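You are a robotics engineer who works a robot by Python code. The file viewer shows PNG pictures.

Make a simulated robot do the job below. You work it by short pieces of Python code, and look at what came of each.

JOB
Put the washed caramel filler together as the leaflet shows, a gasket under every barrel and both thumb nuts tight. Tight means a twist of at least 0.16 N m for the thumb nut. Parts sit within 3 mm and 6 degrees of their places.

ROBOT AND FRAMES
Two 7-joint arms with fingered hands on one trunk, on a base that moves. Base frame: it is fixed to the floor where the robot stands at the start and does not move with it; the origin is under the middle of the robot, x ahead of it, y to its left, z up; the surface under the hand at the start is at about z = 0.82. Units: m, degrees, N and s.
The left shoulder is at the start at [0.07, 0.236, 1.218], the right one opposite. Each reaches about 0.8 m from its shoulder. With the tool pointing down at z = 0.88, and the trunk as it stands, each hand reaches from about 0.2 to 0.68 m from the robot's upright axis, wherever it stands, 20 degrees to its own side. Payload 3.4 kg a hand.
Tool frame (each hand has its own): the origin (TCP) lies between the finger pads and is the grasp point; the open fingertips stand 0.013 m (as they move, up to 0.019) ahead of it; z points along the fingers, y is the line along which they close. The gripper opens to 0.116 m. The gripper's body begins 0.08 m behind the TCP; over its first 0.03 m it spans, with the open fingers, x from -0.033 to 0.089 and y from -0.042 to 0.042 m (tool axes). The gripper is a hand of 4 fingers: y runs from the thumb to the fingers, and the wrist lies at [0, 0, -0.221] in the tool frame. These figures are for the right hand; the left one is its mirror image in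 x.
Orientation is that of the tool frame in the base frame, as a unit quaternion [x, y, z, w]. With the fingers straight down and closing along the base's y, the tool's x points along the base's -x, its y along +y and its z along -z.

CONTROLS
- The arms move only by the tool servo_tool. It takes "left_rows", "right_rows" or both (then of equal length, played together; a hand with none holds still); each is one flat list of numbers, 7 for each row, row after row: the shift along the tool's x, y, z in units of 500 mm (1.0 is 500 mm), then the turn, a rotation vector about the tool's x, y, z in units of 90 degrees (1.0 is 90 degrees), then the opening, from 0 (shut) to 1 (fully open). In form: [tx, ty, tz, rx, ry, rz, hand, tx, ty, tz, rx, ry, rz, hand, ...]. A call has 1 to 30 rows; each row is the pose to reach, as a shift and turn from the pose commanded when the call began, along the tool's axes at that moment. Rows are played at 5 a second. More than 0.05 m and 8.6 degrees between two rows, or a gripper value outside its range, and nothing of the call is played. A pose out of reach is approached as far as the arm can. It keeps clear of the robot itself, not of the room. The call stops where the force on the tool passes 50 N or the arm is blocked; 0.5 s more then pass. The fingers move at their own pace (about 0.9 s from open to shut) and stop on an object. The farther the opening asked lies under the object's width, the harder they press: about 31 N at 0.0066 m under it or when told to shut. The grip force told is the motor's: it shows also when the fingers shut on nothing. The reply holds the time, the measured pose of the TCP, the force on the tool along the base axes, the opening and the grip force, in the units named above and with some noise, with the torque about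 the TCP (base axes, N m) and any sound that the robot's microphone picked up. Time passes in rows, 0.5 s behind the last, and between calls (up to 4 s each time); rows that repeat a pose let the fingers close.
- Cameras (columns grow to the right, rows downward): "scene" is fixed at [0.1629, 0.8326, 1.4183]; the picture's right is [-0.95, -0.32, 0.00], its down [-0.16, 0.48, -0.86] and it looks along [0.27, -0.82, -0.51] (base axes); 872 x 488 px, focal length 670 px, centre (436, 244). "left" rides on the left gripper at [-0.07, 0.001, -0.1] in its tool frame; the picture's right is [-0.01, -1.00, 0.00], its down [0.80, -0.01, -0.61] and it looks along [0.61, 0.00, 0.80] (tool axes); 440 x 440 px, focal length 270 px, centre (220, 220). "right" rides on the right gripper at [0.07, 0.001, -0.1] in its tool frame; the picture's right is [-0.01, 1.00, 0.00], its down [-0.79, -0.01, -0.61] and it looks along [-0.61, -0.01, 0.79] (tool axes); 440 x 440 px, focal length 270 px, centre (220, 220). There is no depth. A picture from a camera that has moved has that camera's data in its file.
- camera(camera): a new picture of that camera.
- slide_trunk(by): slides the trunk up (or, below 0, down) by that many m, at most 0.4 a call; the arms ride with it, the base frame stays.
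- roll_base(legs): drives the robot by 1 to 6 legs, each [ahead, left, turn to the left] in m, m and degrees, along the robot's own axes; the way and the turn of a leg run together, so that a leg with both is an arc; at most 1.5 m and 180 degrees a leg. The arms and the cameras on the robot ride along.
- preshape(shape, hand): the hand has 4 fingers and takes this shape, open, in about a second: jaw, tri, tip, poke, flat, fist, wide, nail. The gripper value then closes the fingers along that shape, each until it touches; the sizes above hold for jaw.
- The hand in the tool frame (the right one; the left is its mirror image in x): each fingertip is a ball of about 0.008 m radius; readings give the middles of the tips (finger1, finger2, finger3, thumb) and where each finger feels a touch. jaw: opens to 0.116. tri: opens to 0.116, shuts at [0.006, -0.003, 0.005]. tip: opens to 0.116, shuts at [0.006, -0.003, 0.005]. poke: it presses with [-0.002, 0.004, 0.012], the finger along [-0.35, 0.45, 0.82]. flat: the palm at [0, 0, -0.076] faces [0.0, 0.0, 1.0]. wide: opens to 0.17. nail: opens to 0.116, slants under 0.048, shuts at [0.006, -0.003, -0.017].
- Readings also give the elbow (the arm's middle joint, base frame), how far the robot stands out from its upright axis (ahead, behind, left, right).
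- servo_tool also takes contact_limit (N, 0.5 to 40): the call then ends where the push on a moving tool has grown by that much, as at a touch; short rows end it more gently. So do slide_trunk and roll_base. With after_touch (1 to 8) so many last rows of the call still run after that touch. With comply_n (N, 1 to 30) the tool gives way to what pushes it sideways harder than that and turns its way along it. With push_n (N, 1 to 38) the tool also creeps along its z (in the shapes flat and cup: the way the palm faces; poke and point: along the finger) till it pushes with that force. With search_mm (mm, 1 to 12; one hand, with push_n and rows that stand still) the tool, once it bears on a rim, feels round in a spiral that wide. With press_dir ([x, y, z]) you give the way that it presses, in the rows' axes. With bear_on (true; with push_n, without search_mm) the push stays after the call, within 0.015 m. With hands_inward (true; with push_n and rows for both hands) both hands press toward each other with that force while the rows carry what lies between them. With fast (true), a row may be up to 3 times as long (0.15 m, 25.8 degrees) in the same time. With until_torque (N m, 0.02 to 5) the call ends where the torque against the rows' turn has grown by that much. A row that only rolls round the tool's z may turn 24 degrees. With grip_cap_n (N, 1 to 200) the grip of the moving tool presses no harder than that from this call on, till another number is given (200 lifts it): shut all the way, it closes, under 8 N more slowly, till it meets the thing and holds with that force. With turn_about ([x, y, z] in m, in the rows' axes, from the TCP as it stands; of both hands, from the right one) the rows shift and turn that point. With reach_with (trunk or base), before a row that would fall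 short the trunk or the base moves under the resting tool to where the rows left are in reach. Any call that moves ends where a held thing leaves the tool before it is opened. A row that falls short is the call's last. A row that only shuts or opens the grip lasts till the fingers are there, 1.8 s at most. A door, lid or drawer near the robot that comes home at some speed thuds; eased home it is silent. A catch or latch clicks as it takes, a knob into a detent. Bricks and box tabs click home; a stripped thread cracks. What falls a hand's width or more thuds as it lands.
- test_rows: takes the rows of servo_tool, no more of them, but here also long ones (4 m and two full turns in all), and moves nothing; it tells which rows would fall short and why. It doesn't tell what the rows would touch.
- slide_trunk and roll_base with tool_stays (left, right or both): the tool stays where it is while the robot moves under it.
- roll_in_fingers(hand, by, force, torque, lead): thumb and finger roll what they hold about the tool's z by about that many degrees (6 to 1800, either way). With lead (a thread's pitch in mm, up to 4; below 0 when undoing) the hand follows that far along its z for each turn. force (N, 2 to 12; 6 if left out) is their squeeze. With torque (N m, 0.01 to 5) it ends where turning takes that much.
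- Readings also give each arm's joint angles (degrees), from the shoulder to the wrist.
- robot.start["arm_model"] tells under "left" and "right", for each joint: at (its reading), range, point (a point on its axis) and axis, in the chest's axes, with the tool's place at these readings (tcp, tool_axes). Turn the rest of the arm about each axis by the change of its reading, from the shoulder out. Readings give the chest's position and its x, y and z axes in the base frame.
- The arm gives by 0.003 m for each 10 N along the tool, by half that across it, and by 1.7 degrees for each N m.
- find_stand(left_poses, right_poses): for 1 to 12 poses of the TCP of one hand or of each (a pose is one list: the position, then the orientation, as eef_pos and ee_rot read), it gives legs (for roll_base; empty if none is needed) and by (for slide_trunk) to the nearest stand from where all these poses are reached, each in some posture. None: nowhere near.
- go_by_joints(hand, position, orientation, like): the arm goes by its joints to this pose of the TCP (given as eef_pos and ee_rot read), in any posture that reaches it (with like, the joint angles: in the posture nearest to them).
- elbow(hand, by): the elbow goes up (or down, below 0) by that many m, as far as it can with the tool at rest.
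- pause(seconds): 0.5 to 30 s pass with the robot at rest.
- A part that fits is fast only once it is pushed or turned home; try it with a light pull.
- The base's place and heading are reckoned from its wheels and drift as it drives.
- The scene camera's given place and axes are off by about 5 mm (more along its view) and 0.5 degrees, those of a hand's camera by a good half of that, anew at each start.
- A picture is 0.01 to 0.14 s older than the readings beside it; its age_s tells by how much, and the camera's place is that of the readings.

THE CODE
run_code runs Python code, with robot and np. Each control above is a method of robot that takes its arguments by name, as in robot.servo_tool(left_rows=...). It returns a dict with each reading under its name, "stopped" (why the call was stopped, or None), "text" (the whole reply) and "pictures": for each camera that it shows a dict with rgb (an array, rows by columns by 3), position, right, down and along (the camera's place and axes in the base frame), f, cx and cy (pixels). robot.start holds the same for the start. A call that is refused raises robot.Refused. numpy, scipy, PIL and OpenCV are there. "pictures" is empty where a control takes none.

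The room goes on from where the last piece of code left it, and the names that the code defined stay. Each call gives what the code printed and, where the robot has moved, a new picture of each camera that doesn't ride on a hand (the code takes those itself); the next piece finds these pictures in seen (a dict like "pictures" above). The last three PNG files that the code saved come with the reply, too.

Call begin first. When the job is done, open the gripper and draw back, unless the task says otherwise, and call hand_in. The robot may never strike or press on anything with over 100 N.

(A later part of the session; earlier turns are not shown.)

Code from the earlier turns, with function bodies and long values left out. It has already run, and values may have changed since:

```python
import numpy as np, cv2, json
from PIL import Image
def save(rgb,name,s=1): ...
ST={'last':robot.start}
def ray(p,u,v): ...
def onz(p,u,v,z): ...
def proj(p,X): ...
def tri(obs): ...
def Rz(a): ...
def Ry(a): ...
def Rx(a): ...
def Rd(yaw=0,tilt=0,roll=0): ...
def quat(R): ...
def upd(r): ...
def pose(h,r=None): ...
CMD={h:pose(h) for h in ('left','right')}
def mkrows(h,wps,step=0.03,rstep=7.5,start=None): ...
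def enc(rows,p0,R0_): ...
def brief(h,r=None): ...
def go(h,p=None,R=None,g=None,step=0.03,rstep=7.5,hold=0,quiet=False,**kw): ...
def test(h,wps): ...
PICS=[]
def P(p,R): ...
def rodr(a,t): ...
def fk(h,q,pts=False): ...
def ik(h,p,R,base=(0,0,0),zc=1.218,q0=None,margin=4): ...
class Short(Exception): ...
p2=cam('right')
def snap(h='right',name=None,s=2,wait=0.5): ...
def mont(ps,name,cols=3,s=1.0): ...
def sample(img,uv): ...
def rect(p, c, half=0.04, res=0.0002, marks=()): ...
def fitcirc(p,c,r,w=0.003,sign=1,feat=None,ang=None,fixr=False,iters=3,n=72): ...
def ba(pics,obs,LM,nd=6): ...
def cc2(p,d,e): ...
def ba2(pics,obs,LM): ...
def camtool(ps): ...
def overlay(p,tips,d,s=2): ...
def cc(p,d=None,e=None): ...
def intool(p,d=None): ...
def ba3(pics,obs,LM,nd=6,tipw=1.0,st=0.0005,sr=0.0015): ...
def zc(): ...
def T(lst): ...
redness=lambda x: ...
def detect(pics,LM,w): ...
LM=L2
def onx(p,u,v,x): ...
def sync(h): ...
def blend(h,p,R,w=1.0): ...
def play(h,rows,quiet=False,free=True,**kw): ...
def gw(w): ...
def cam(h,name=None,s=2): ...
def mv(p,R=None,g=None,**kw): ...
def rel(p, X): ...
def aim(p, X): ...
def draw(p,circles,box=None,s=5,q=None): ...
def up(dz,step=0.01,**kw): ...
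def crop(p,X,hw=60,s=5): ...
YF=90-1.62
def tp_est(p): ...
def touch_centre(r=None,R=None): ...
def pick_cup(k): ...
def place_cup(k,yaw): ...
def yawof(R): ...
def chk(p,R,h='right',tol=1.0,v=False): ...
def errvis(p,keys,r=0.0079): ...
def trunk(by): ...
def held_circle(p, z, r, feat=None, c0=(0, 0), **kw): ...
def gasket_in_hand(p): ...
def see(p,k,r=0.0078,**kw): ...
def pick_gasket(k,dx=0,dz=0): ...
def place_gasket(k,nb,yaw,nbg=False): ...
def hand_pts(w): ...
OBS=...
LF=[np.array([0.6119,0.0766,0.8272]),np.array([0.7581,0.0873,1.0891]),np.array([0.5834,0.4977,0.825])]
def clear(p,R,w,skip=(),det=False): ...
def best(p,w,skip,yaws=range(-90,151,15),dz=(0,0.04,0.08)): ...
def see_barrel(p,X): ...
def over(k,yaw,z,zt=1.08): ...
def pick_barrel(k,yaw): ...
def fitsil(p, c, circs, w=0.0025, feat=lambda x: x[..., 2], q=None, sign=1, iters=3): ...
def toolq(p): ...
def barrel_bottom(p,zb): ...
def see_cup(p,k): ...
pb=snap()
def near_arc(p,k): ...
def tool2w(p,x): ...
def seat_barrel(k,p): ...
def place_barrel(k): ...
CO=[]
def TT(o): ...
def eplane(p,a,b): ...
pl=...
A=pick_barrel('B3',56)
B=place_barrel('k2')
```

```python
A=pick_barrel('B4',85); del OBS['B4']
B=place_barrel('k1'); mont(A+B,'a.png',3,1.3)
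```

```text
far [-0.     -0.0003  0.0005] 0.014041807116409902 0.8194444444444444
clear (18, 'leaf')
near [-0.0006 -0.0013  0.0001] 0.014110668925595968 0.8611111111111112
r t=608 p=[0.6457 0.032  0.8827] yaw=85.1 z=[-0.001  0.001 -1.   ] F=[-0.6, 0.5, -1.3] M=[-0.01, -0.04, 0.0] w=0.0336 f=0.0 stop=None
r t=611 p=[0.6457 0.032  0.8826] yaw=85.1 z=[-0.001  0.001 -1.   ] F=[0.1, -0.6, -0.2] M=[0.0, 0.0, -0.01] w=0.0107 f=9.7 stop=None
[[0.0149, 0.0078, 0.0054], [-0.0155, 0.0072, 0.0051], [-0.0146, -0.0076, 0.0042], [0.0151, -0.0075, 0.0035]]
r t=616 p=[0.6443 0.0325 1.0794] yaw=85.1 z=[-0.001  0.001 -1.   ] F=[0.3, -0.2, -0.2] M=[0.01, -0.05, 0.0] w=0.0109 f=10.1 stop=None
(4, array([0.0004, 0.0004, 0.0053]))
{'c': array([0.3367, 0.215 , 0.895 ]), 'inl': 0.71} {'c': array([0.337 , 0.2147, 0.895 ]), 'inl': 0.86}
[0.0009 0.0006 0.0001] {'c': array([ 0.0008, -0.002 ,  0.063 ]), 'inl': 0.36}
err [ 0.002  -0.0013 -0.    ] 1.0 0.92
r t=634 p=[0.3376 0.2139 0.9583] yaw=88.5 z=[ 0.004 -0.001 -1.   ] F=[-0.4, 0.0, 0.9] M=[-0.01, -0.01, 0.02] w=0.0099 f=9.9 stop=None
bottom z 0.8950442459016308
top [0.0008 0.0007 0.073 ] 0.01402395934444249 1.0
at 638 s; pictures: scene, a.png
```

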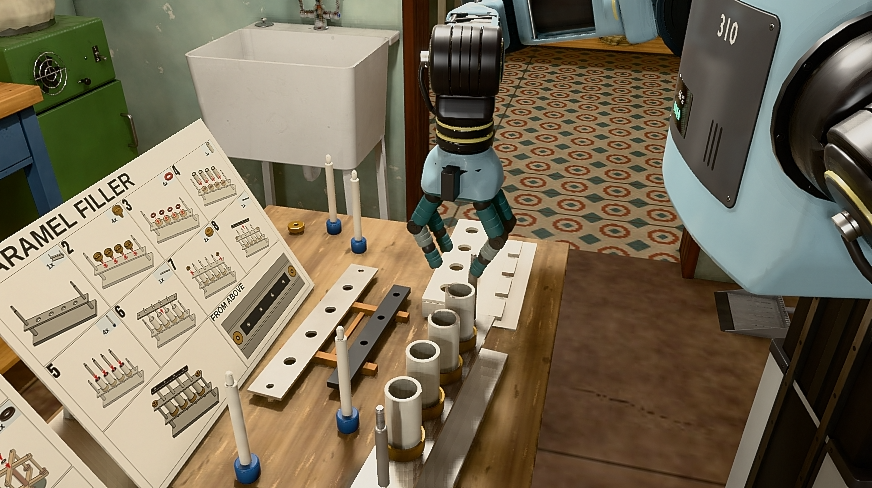

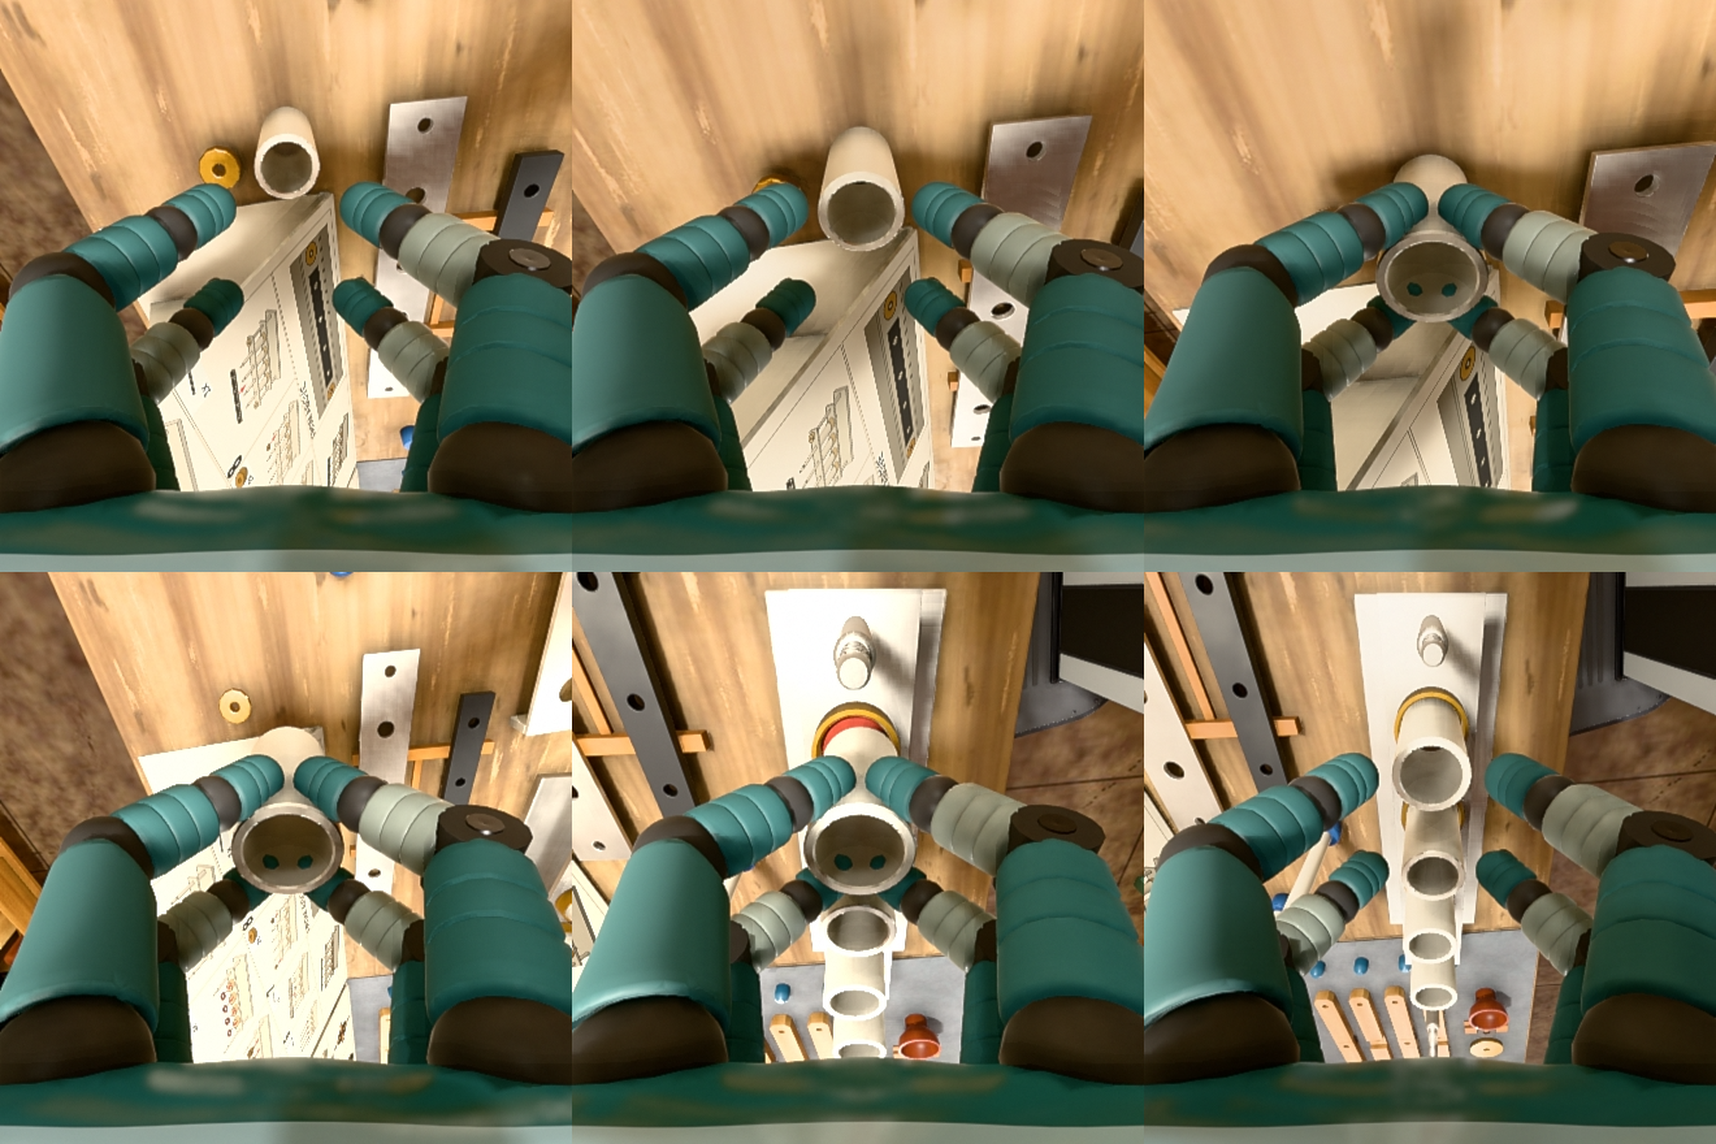

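```python
mv([*CMD['right'][0][:2],1.06],g=0.8,quiet=True)
SV=[]
for p,y,t in [([0.345,0.26,1.07],88,10),([0.33,0.30,1.10],0,10),([0.34,0.36,1.07],-70,10),([0.34,0.34,1.05],0,0)]:
    mv(p,Rd(y,t),quiet=True); SV.append(snap())
for i in range(1,5):
    print(i,[(np.round((f['c']-LM[f'k{i}'])[:2]*1000,1).tolist(),round(f['r']*1000,1),round(f['inl'],2)) for f in [see_barrel(p,[*LM[f'k{i}'][:2],0.968]) for p in SV] if f])
mont(SV,'a.png',2,1.8)
```

```text
1 [([0.6, -0.4], np.float64(13.9), 0.96), ([-0.0, 0.1], np.float64(13.9), 0.97), ([-0.6, 0.5], np.float64(13.9), 0.92), ([0.0, 0.4], np.float64(14.0), 0.99)]
2 [([-0.1, -1.3], np.float64(13.8), 1.0), ([-0.6, -0.7], np.float64(13.8), 1.0), ([-1.3, -0.2], np.float64(14.0), 0.97), ([-0.8, -0.4], np.float64(13.9), 0.97)]
3 [([1.8, -1.8], np.float64(13.8), 0.92), ([1.3, -0.8], np.float64(13.8), 0.97), ([0.5, -0.5], np.float64(13.8), 1.0), ([1.1, -0.8], np.float64(13.9), 0.99)]
4 [([-0.7, -2.3], np.float64(13.7), 0.93), ([-1.0, -0.9], np.float64(13.8), 0.79), ([-1.8, -0.6], np.float64(13.8), 1.0), ([-1.3, -1.2], np.float64(13.8), 1.0)]
at 650 s; pictures: scene, a.png
```

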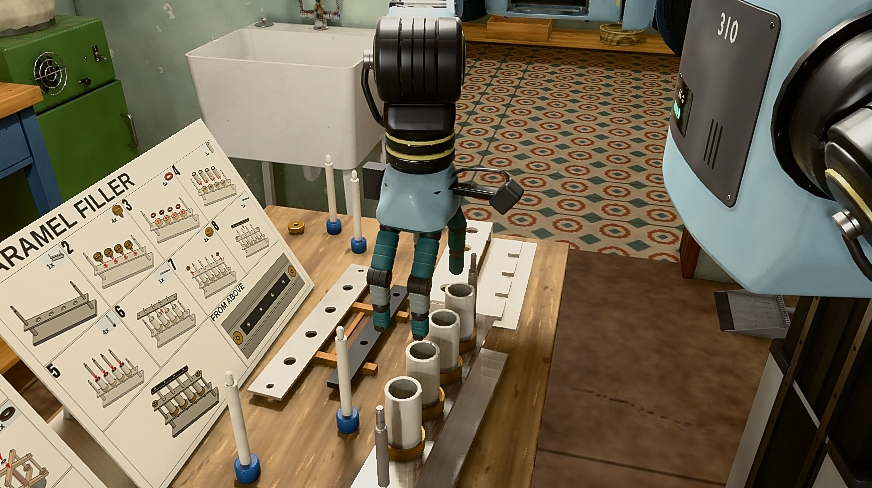

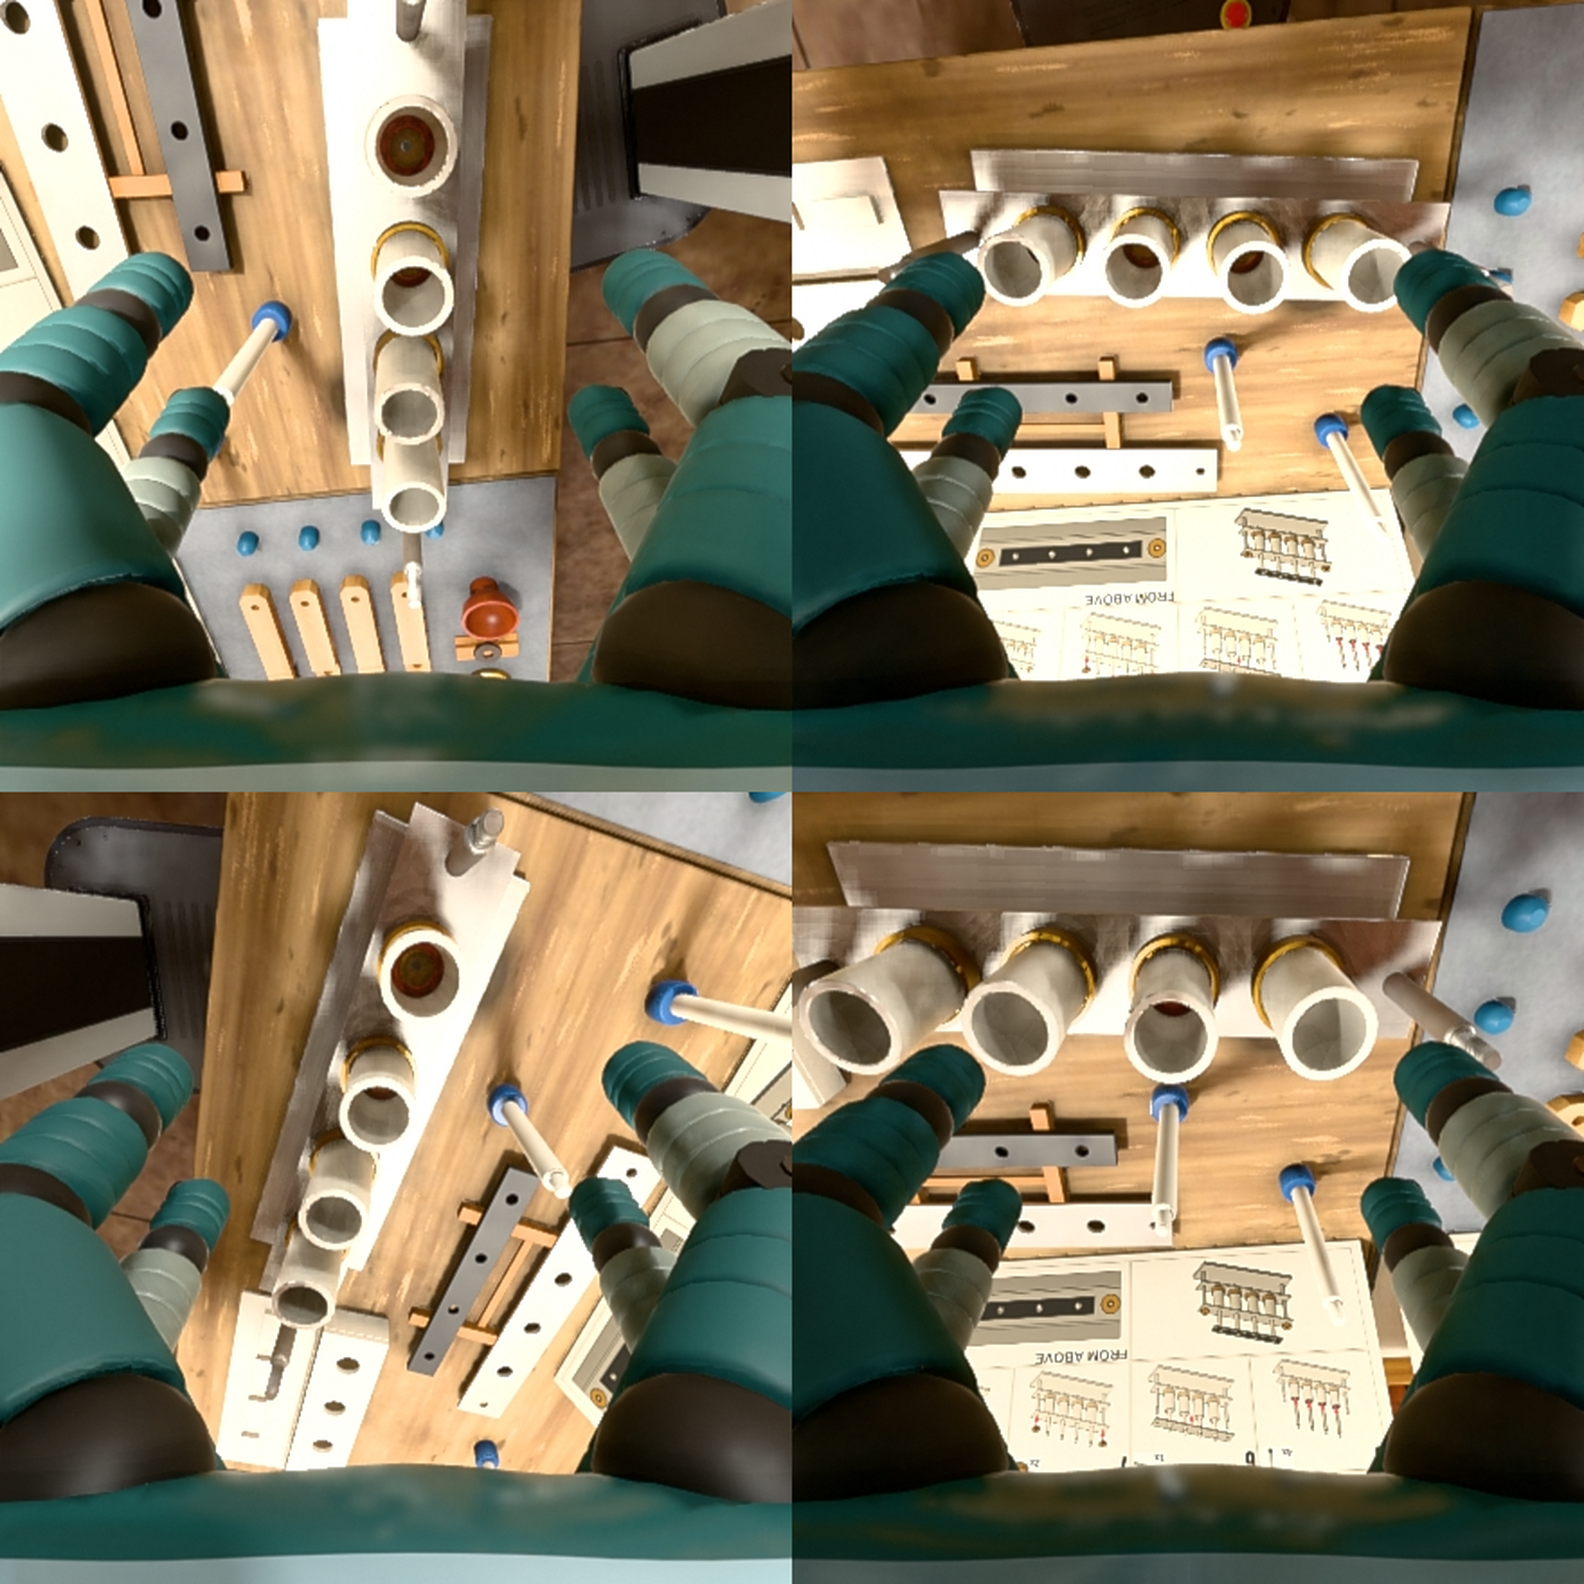

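```python
u=(LM['h4']-LM['h1']); u[2]=0; u/=np.linalg.norm(u); FC=(LM['h1']+LM['h2']+LM['h3']+LM['h4'])/4*[1,1,0]; FU=u.copy()
S1=FC-0.14*u; S2=FC+0.14*u; print(S1,S2)
def box(p,X,hw): m=proj(cc(p),X).astype(int); return (m[0]-hw,m[1]-hw,m[0]+hw,m[1]+hw)
Z=lambda X,z:np.array([X[0],X[1],z])
pz=B[0]
pg=[p for p in PICS if p['cam']=='right' and abs(p['tool'][0][1]-0.394)<0.003 and abs(p['tool'][0][2]-0.97)<0.004][-1]
ph=[p for p in PICS if p['cam']=='right' and abs(p['tool'][0][1]-0.215)<0.003 and abs(p['tool'][0][2]-0.972)<0.004 and yawof(p['tool'][1])<0][-1]
ims=[draw(p,[(Z(S,0.99),0.004),(Z(S,0.968),0.006),(Z(S,0.891),0.006)],box=box(p,Z(S,0.975),45),s=8) for p,S in((pz,S1),(ph,S1),(pg,S2),(SV[3],S2))]
mont(ims,'a.png',2)
P=OBS['P2']
ims=[draw(p,[(Z(P,0.968),0.004),(Z(P,0.956),0.0065),(Z(P,0.82),0.013),(Z(P,0.84),0.013)],box=box(p,Z(P,0.90),70),s=6) for p in(SV[3],SV[2])]
mont(ims,'b.png',2)
save(np.array(Image.fromarray(seen['scene']['rgb']).crop((215,310,425,488)).resize((1470,1246),Image.LANCZOS)),'c.png')
```

```text
[0.3349 0.1645 0.    ] [0.3427 0.4443 0.    ]
at 650 s; pictures: a.png, b.png, c.png
```

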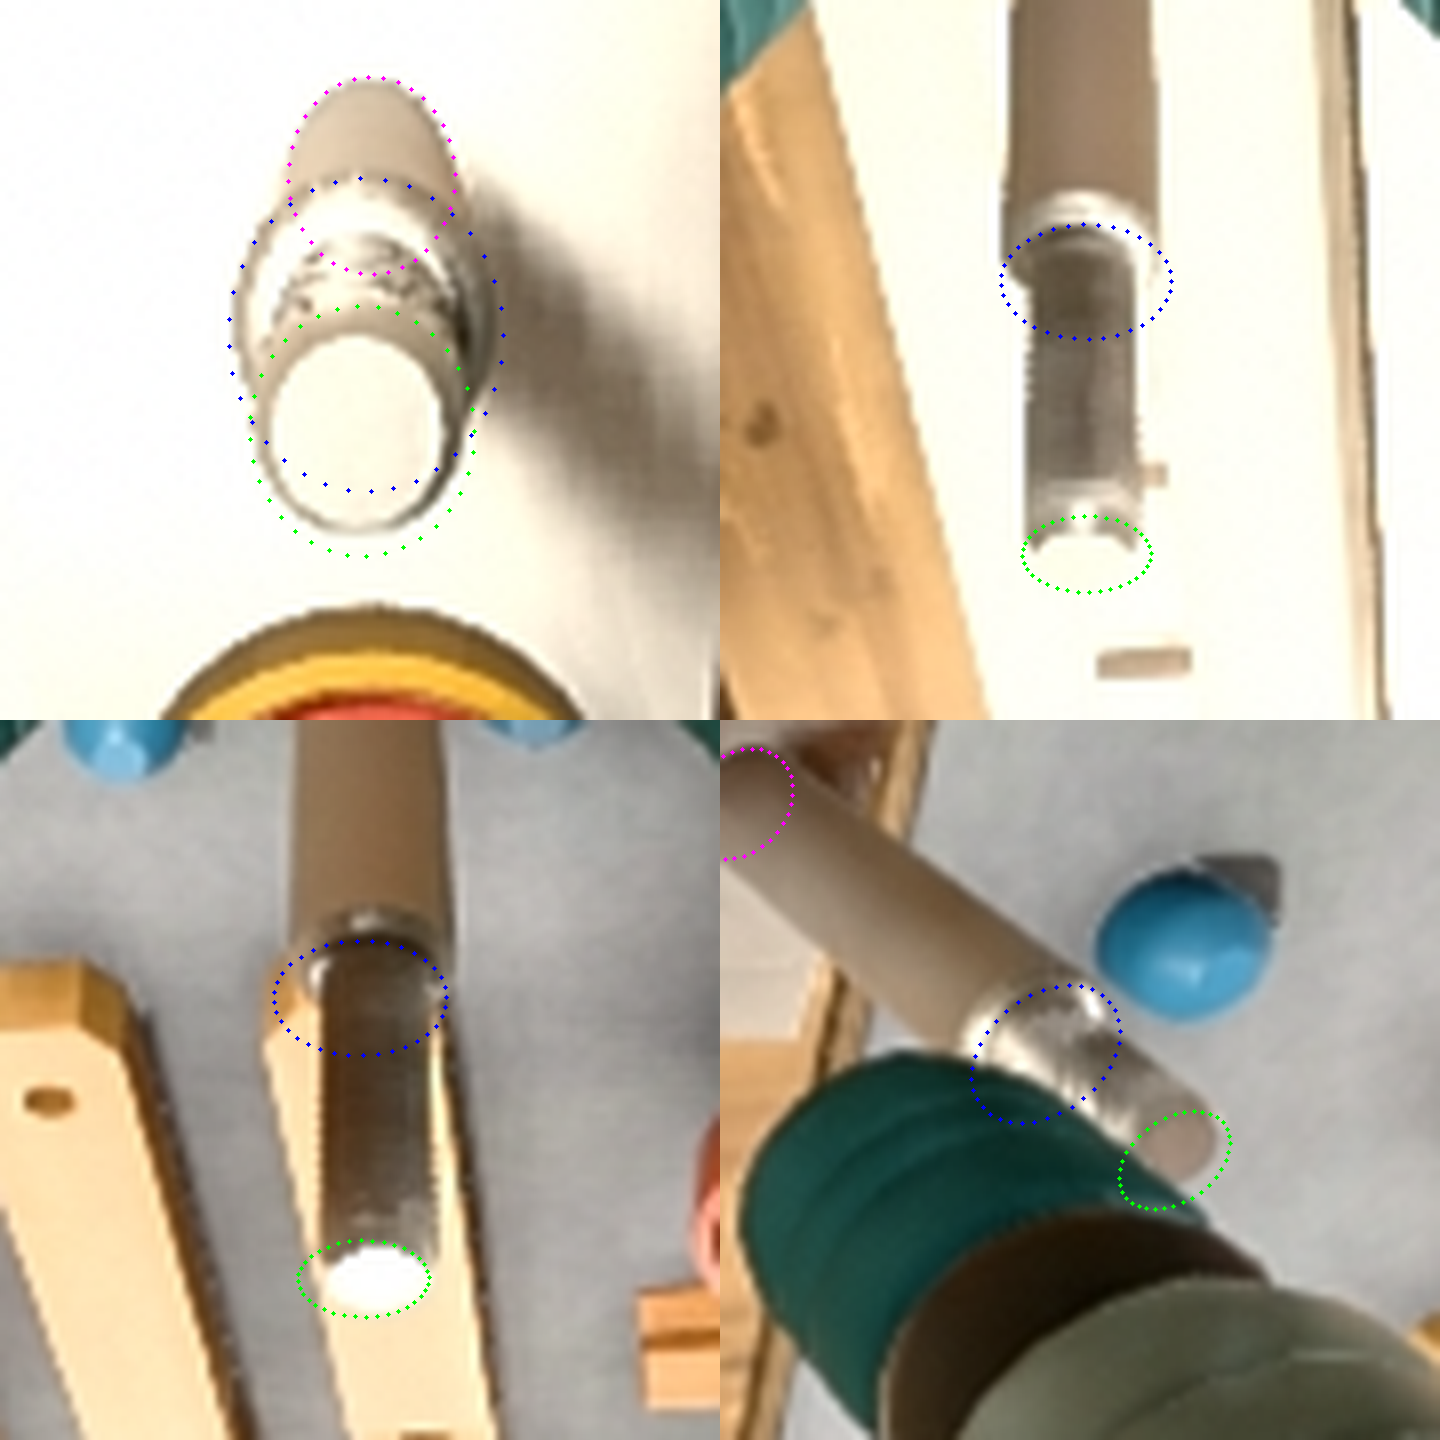

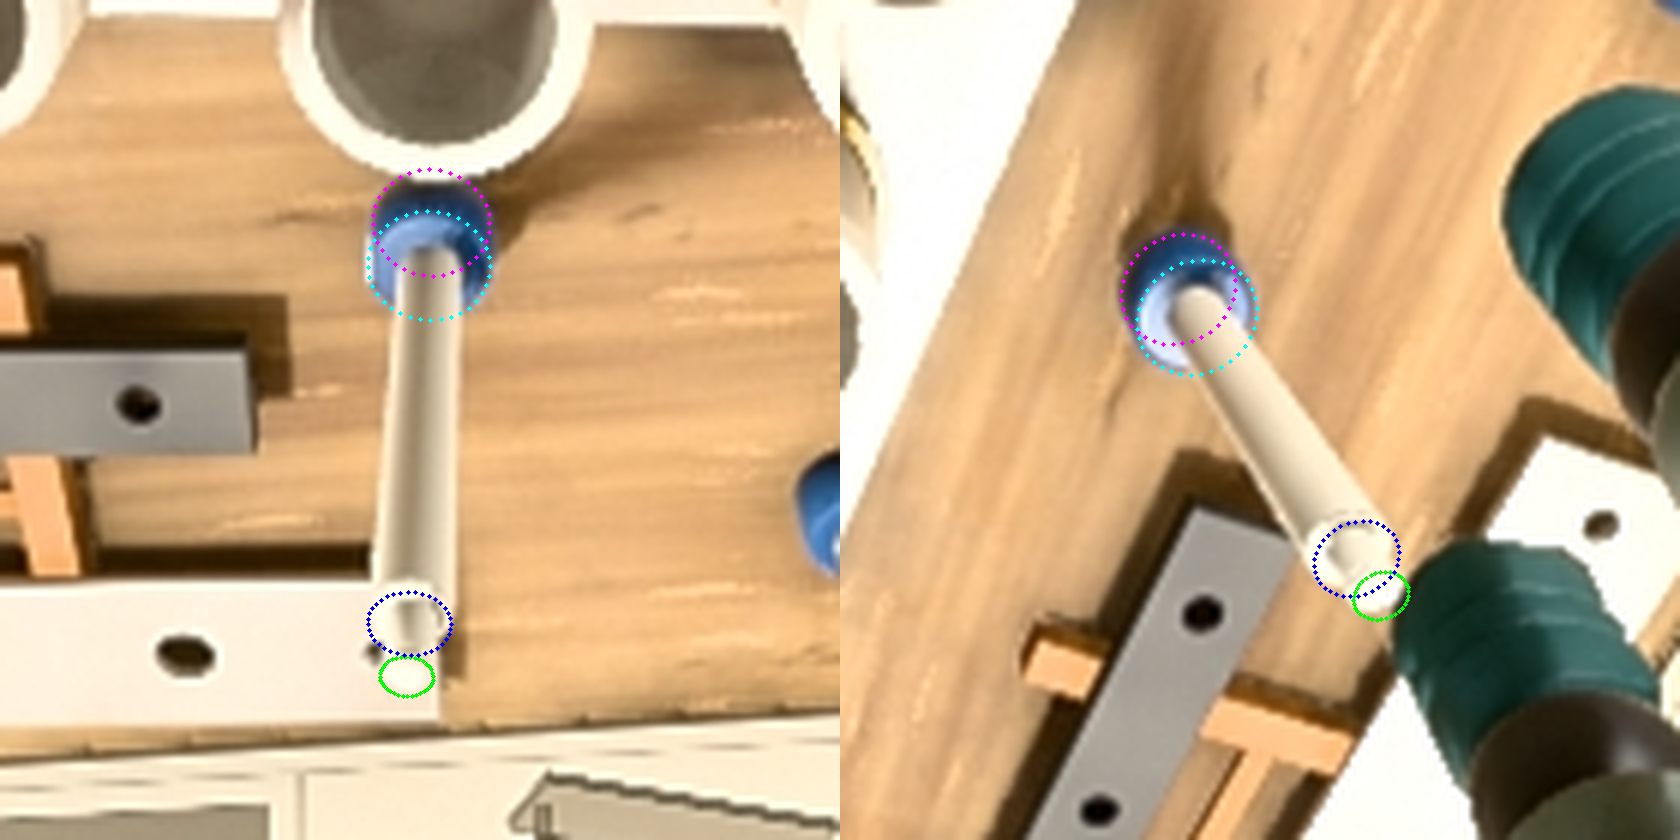

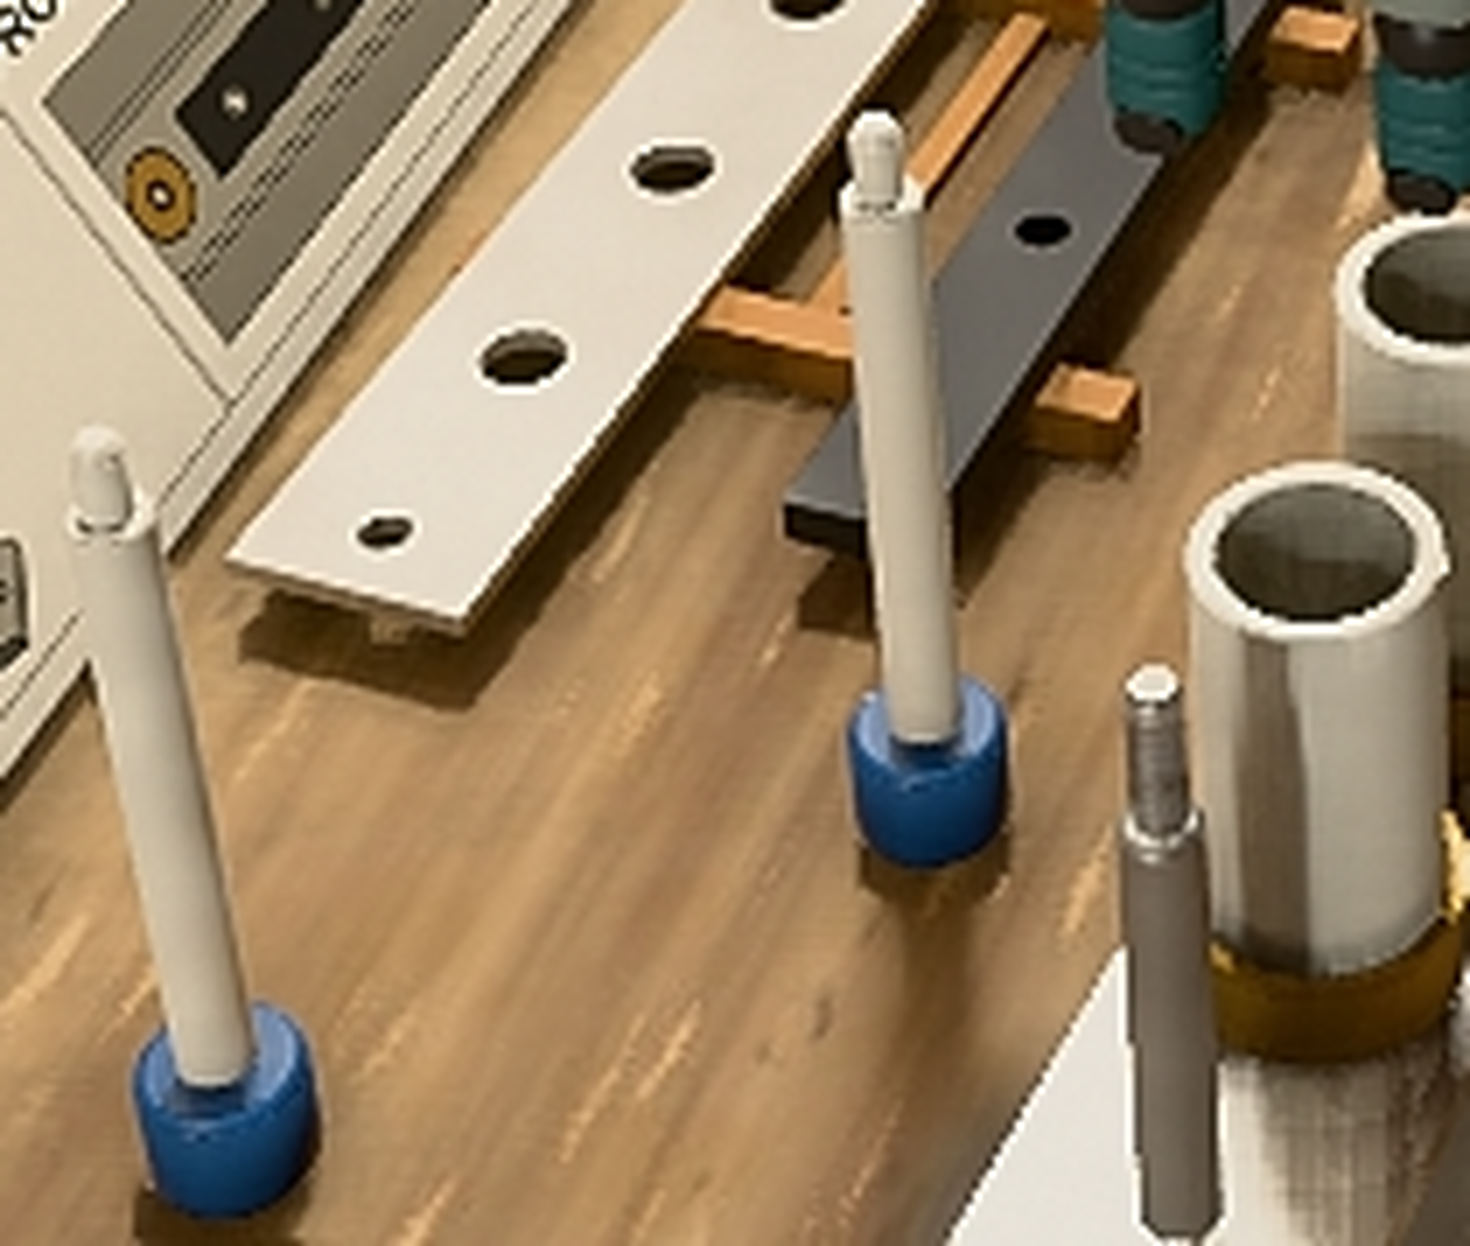

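```python
BT={i:np.array([*LM[f'k{i}'][:2],0.968]) for i in range(1,5)}
def offs(p,idx=(1,2,3,4),dz={}):
    out={}
    for i in idx:
        f=fitcirc(p,BT[i]+[0,0,dz.get(i,0)],0.0139,w=0.0035,sign=1)
        if f and f['inl']>0.45: out[i]=np.round((f['c']-BT[i])[:2]*1000,2)
    return out
def recentre(i,want,ref):
    # want: wished offset (mm) of barrel i minus that of barrel ref
    c=CMD['right'][0]; mv([c[0],c[1],1.04],g=gw(0.032),quiet=True)
    mv([*BT[i][:2],1.04],Rd(YF),quiet=True); mv([*BT[i][:2],1.0],step=0.01,quiet=True)
    p=snap(); print('before',offs(p)); t=aim(p,see_barrel(p,BT[i])['c'])
    r=mv([t[0],t[1],0.961+0.7*(t[2]-0.968)],step=0.004,contact_limit=3,quiet=True); assert not r['stopped']
    go('right',g=gw(0.018),hold=1,grip_cap_n=8,quiet=True); go('right',g=0.0,hold=2,grip_cap_n=8,quiet=True)
    p=snap(); o=offs(p,(ref,i)); print('held',o); e=(np.array(want)-(o[i]-o[ref]))/1000; print('shift',e); assert np.linalg.norm(e)<0.003
    c=CMD['right'][0].copy()
    go('right',c+[0,0,0.002],step=0.001,quiet=True,free=False)
    go('right',c+[e[0],e[1],0.002],step=0.001,free=False)
    go('right',c+[e[0],e[1],-0.0005],step=0.001,free=False)
    p=snap(); print('set',offs(p,(ref,i)))
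    go('right',g=gw(0.032),hold=2,quiet=True)
    up(0.04,0.008,quiet=True); p=snap(); print('after',offs(p)); return p
pa=recentre(3,(0.4,0.3),2)
pb=recentre(4,(0.0,0.0),3)
mont([pa,pb],'a.png',2,1.5)
```

```text
before {2: array([ 0.45, -0.95]), 3: array([ 2.3 , -1.19]), 4: array([ 0.04, -0.78])}
held {2: array([ 0.08, -0.38]), 3: array([ 4.18, -0.55])}
shift [-0.0037  0.0005]
Traceback (most recent call last):
  File "code75", line 24, in <module>
    pa=recentre(3,(0.4,0.3),2)
  File "code75", line 16, in recentre
    p=snap(); o=offs(p,(ref,i)); print('held',o); e=(np.array(want)-(o[i]-o[ref]))/1000; print('shift',e); assert np.linalg.norm(e)<0.003
                                                                                                                  ^^^^^^^^^^^^^^^^^^^^^^^
AssertionError
at 661 s; pictures: scene
```

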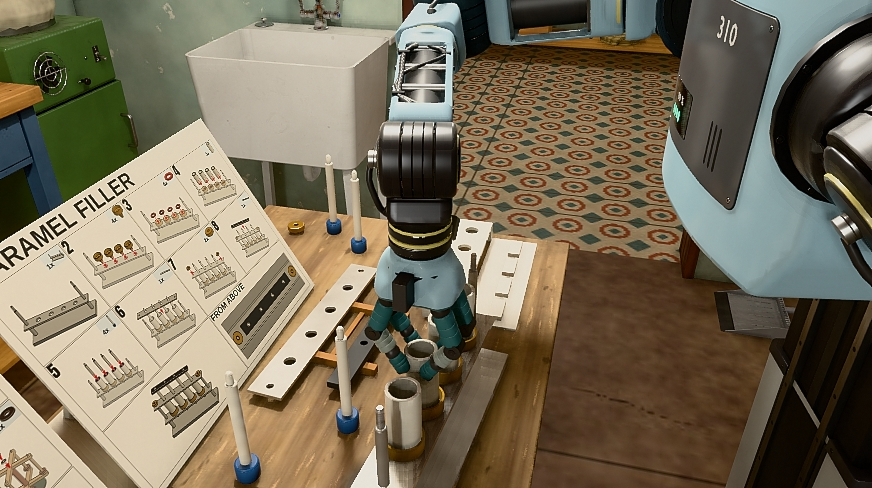

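```python
p=PICS[-1]; brief('right'); print(ST['last']['right_fingertips'],ST['last']['right_touch'])
top=held_circle(p,-0.007,0.0139); print(top, barrel_bottom(p,0.053), near_arc(p,'k3'))
save(p['rgb'],'a.png',2.5)
```

```text
r t=660 p=[0.3428 0.3338 0.9598] yaw=88.1 z=[-0.006 -0.006 -1.   ] F=[-0.2, -0.4, 0.3] M=[-0.02, -0.01, 0.0] w=0.0176 f=7.9 stop=None
[[0.0187, 0.013, 0.0022], [-0.019, 0.0127, 0.0032], [-0.0194, -0.0136, 0.003], [0.019, -0.014, 0.0029]] [[0.0139, 0.0096, 0.0035], [-0.0145, 0.0087, 0.0035], [-0.0147, -0.0109, 0.0035], [0.0144, -0.0098, 0.0038]]
{'c': array([-0.0008, -0.0011, -0.007 ]), 'r': np.float64(0.014373777217151091), 'uv': array([219.391 , 214.2685]), 'inl': 0.7361111111111112} {'c': array([0.0009, 0.0016, 0.053 ]), 'inl': 0.83} ({'c': array([0.3403, 0.334 , 0.895 ]), 'inl': 0.92}, {'c': array([0.3408, 0.3333, 0.895 ]), 'inl': 0.82})
at 661 s; pictures: a.png
```

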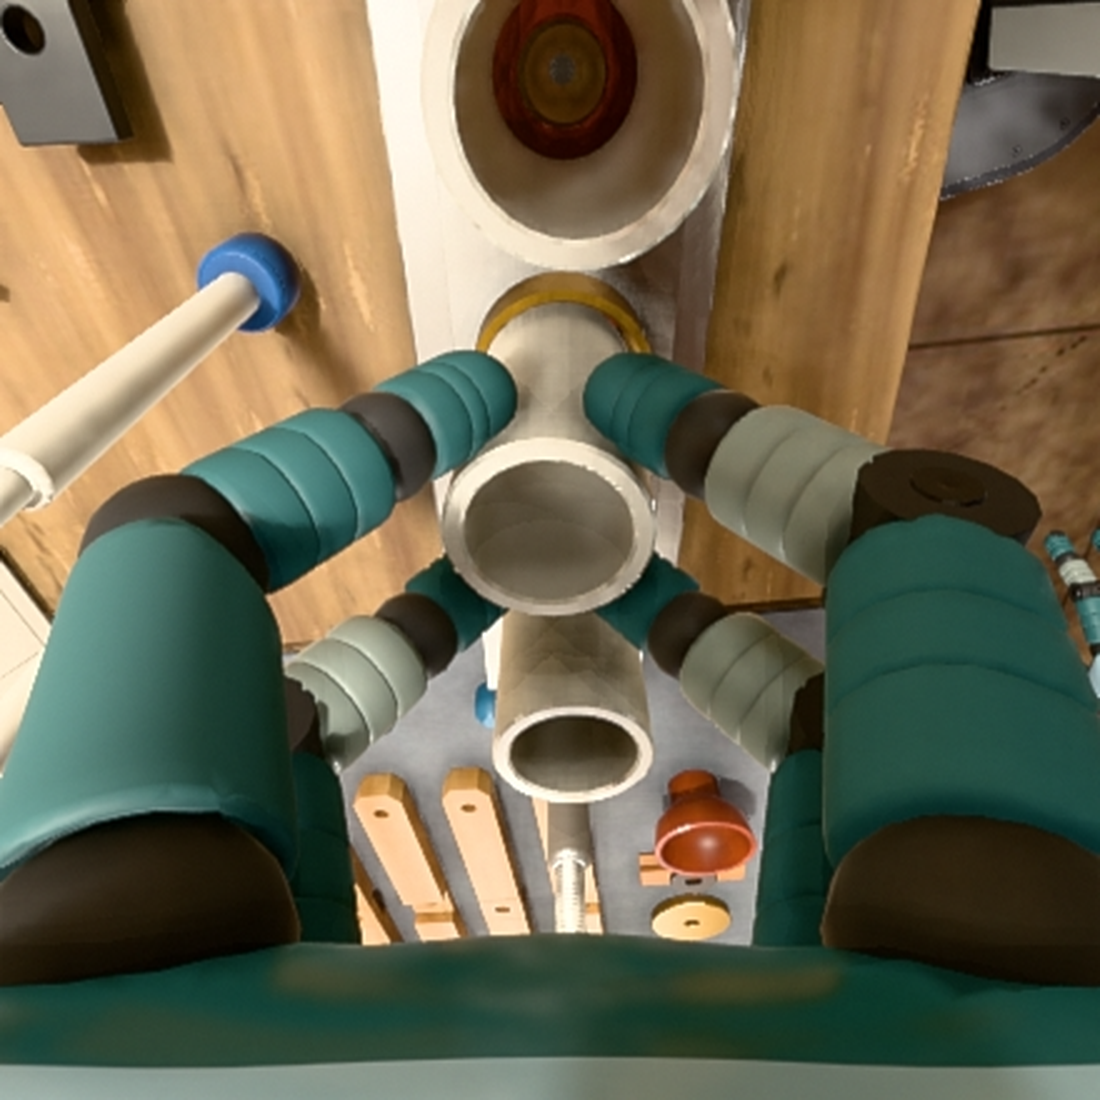

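```python
def shift_held(e):
    c=CMD['right'][0].copy()
    go('right',c+[0,0,0.0025],step=0.001,quiet=True,free=False)
    go('right',c+[e[0],e[1],0.0025],step=0.001,free=False)
    go('right',c+[e[0],e[1],0.0],step=0.001,free=False)
    go('right',g=gw(0.032),hold=2,quiet=True)
    up(0.04,0.008,quiet=True); p=snap(); print('after',offs(p)); return p
shift_held([-0.0012,0.0005])
```

```text
r t=662 p=[0.3426 0.3342 0.9624] yaw=88.1 z=[-0.004 -0.004 -1.   ] F=[0.4, -0.1, -1.5] M=[0.0, 0.02, 0.06] w=0.0177 f=7.9 stop=None
r t=663 p=[0.3412 0.3328 0.9609] yaw=88.1 z=[-0.004 -0.004 -1.   ] F=[-0.4, 0.4, -0.7] M=[-0.01, 0.04, 0.01] w=0.0178 f=7.8 stop=None
after {2: array([-0.1 , -1.33]), 3: array([ 1.05, -1.51]), 4: array([-0.63, -1.9 ])}
at 666 s; pictures: scene
```

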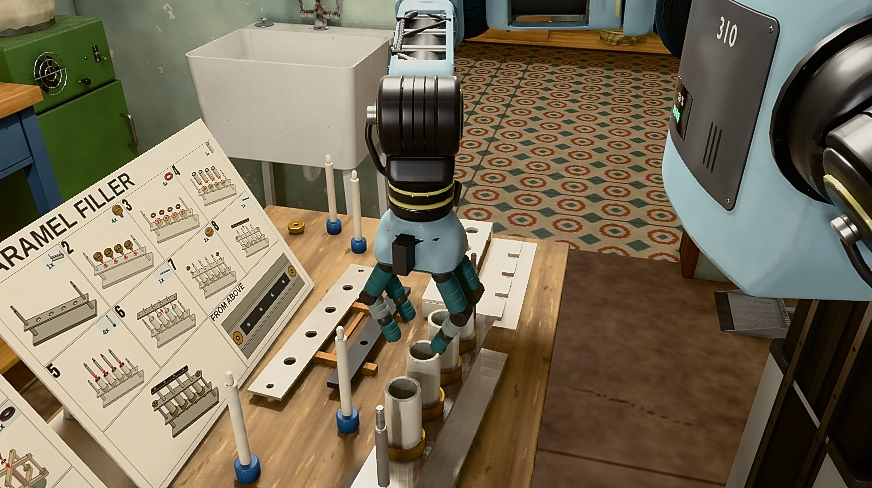

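```python
def regrip_shift(i,e):
    c=CMD['right'][0]; mv([c[0],c[1],1.0],g=gw(0.032),quiet=True)
    if abs(c[1]-BT[i][1])>0.01:
        mv([c[0],c[1],1.02],quiet=True); mv([*BT[i][:2],1.02],Rd(YF),quiet=True); mv([*BT[i][:2],1.0],step=0.01,quiet=True)
    p=snap(); t=aim(p,see_barrel(p,BT[i])['c'])
    r=mv([t[0]-0.0004,t[1],0.955+0.7*(t[2]-0.968)],step=0.004,contact_limit=3,quiet=True); assert not r['stopped']
    go('right',g=gw(0.018),hold=1,grip_cap_n=8,quiet=True); go('right',g=0.0,hold=2,grip_cap_n=8,quiet=True)
    return shift_held(e)
pa=regrip_shift(3,[-0.0009,0.0002])
pb=regrip_shift(4,[0.0009,0.0007])
mv([0.34,0.33,1.05],quiet=True); mv([0.33,0.30,1.08],Rd(0,5),quiet=True); p=snap(); print(offs(p))
```

```text
r t=674 p=[0.341  0.3328 0.9576] yaw=88.1 z=[-0.004 -0.004 -1.   ] F=[0.2, 0.4, 0.1] M=[0.0, -0.02, 0.0] w=0.0178 f=8.0 stop=None
r t=674 p=[0.339  0.3331 0.9553] yaw=88.1 z=[-0.004 -0.004 -1.   ] F=[-0.1, -0.9, -0.6] M=[-0.02, -0.01, -0.03] w=0.0178 f=7.8 stop=None
after {2: array([-0.21, -0.82]), 3: array([ 0.01, -1.43]), 4: array([-0.79, -1.53])}
r t=689 p=[0.3417 0.3939 0.9585] yaw=88.5 z=[ 0.002  0.007 -1.   ] F=[-0.1, -0.8, -0.7] M=[-0.02, 0.02, 0.01] w=0.0176 f=8.3 stop=None
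r t=690 p=[0.3424 0.3932 0.9552] yaw=88.5 z=[ 0.002  0.007 -1.   ] F=[0.3, 0.0, -0.9] M=[0.01, 0.0, 0.02] w=0.0175 f=8.1 stop=None
after {3: array([ 0.53, -1.27]), 4: array([ 1.48, -0.99])}
{1: array([-0.01,  0.51]), 2: array([-0.56, -0.34]), 3: array([-0.17, -0.74]), 4: array([ 0.69, -0.69])}
at 698 s; pictures: scene
```

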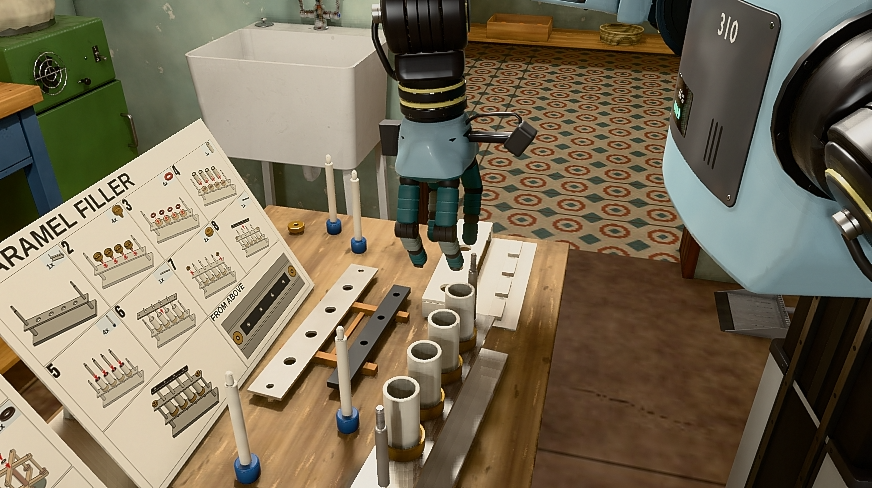

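```python
blue=lambda x:x[...,0]-x[...,2]
def see_head(p,X,q=None,zb=0.82,up=1):
    q=q or cc(p); X=np.array([X[0],X[1],zb]); a=np.degrees(np.arctan2(*(X-q['position'])[[1,0]]))
    return fitsil(p,X,[(0.002*up,0.0132,a+100,a+260),(0.018*up,0.0132,a+45,a+85),(0.018*up,0.0132,a-85,a-45)],feat=blue,q=q,w=0.003)
def tcp_for(X,R,x=0.019): return np.array(X)-R@np.array([x,0,0])
P=Z(OBS['P2'],0.82); R=Rd(YF)
go('right',g=gw(0.028),quiet=True)
mv([0.42,0.33,1.06],R,quiet=True)
mv(tcp_for(Z(P,1.0),R),step=0.015,quiet=True)
p=snap(); f=see_head(p,P); print(f,aim(p,f['c'])-P); c=f['c']
save(draw(p,[(Z(c,0.968),0.003),(Z(c,0.955),0.0065),(Z(c,0.822),0.0132),(Z(c,0.838),0.0132)],box=(160,30,280,190),s=8),'a.png')
```

```text
{'c': array([0.4389, 0.3275, 0.82  ]), 'inl': 0.98} [-0.0007  0.0003 -0.0004]
at 703 s; pictures: scene, a.png
```

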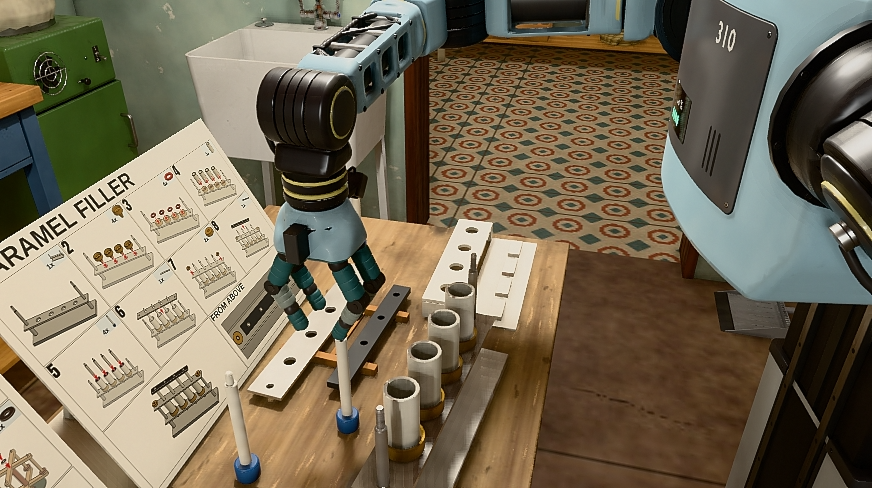

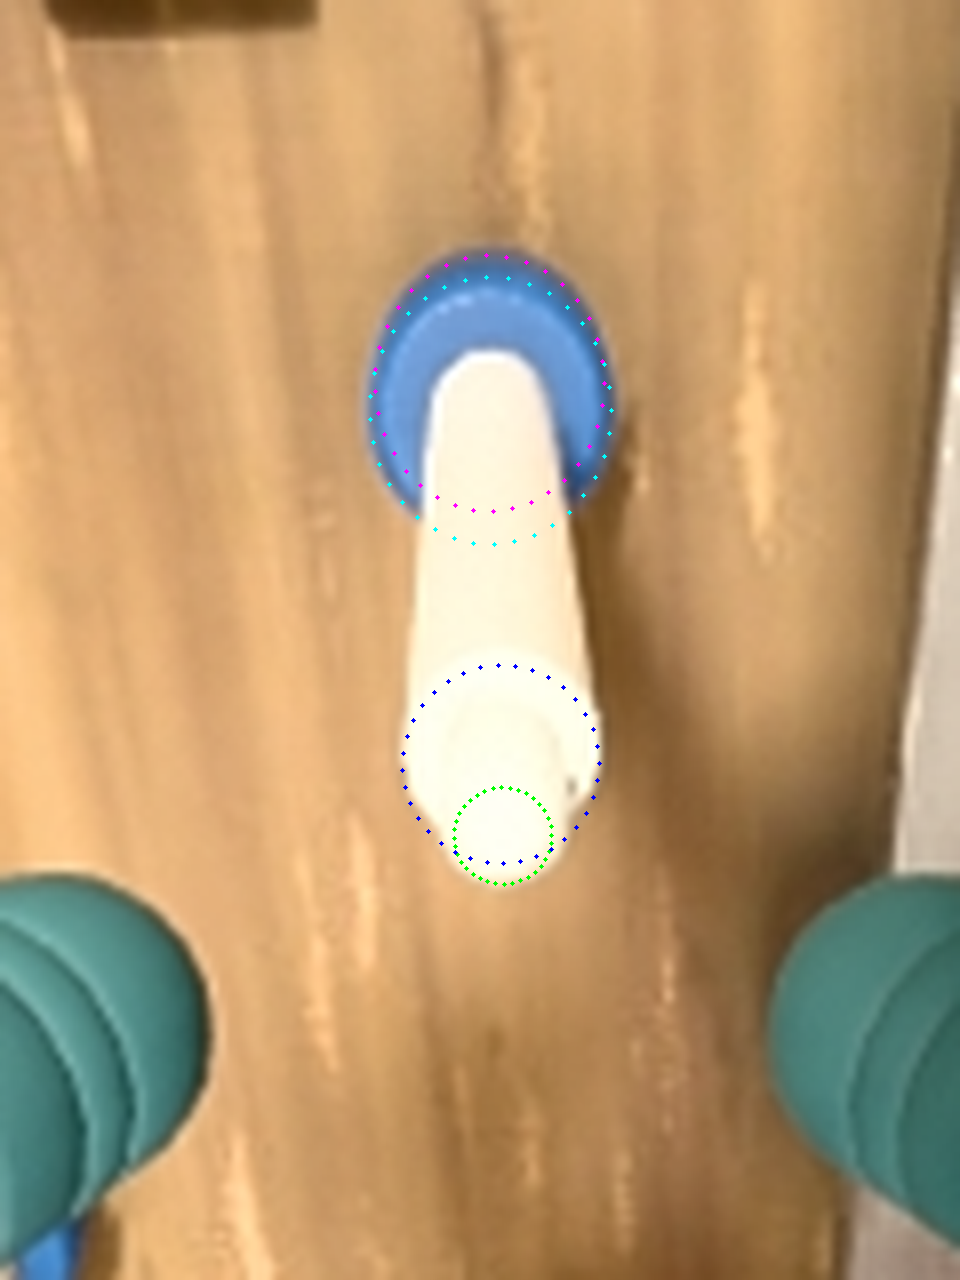

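```python
t=aim(p,c); R=CMD['right'][1]
r=mv(tcp_for(Z(t,0.9445+0.7*(t[2]-0.82)),R),step=0.005,contact_limit=3,quiet=True); assert not r['stopped']
go('right',g=gw(0.019),hold=1,quiet=True)
pa=snap(); f=see_head(pa,c); print(f,pa['est'][1].T@rel(pa,f['c']))
r=go('right',g=0.0,hold=3,grip_cap_n=7); print(r['right_fingertips'],r.get('right_touch'))
pb=snap(); f=see_head(pb,c); print(f,pb['est'][1].T@rel(pb,f['c']))
mont([pa,pb],'a.png',2,2)
```

```text
{'c': array([0.4398, 0.3272, 0.82  ]), 'inl': 0.9} [ 0.0175 -0.0007  0.1243]
r t=709 p=[0.4405 0.3441 0.9449] yaw=88.5 z=[-0.    -0.003 -1.   ] F=[0.4, 0.3, 0.1] M=[0.03, -0.04, 0.02] w=0.0046 f=7.4 stop=None
[[0.0186, 0.0142, 0.0044], [-0.0187, 0.0081, 0.004], [-0.0186, -0.0052, 0.0047], [0.019, -0.01, 0.0039]] [[0.0179, 0.0078, 0.0033], None, None, [0.0176, -0.0049, 0.0048]]
{'c': array([0.439 , 0.3275, 0.82  ]), 'inl': 0.76} [0.0172 0.0002 0.1242]
at 710 s; pictures: scene, a.png
```

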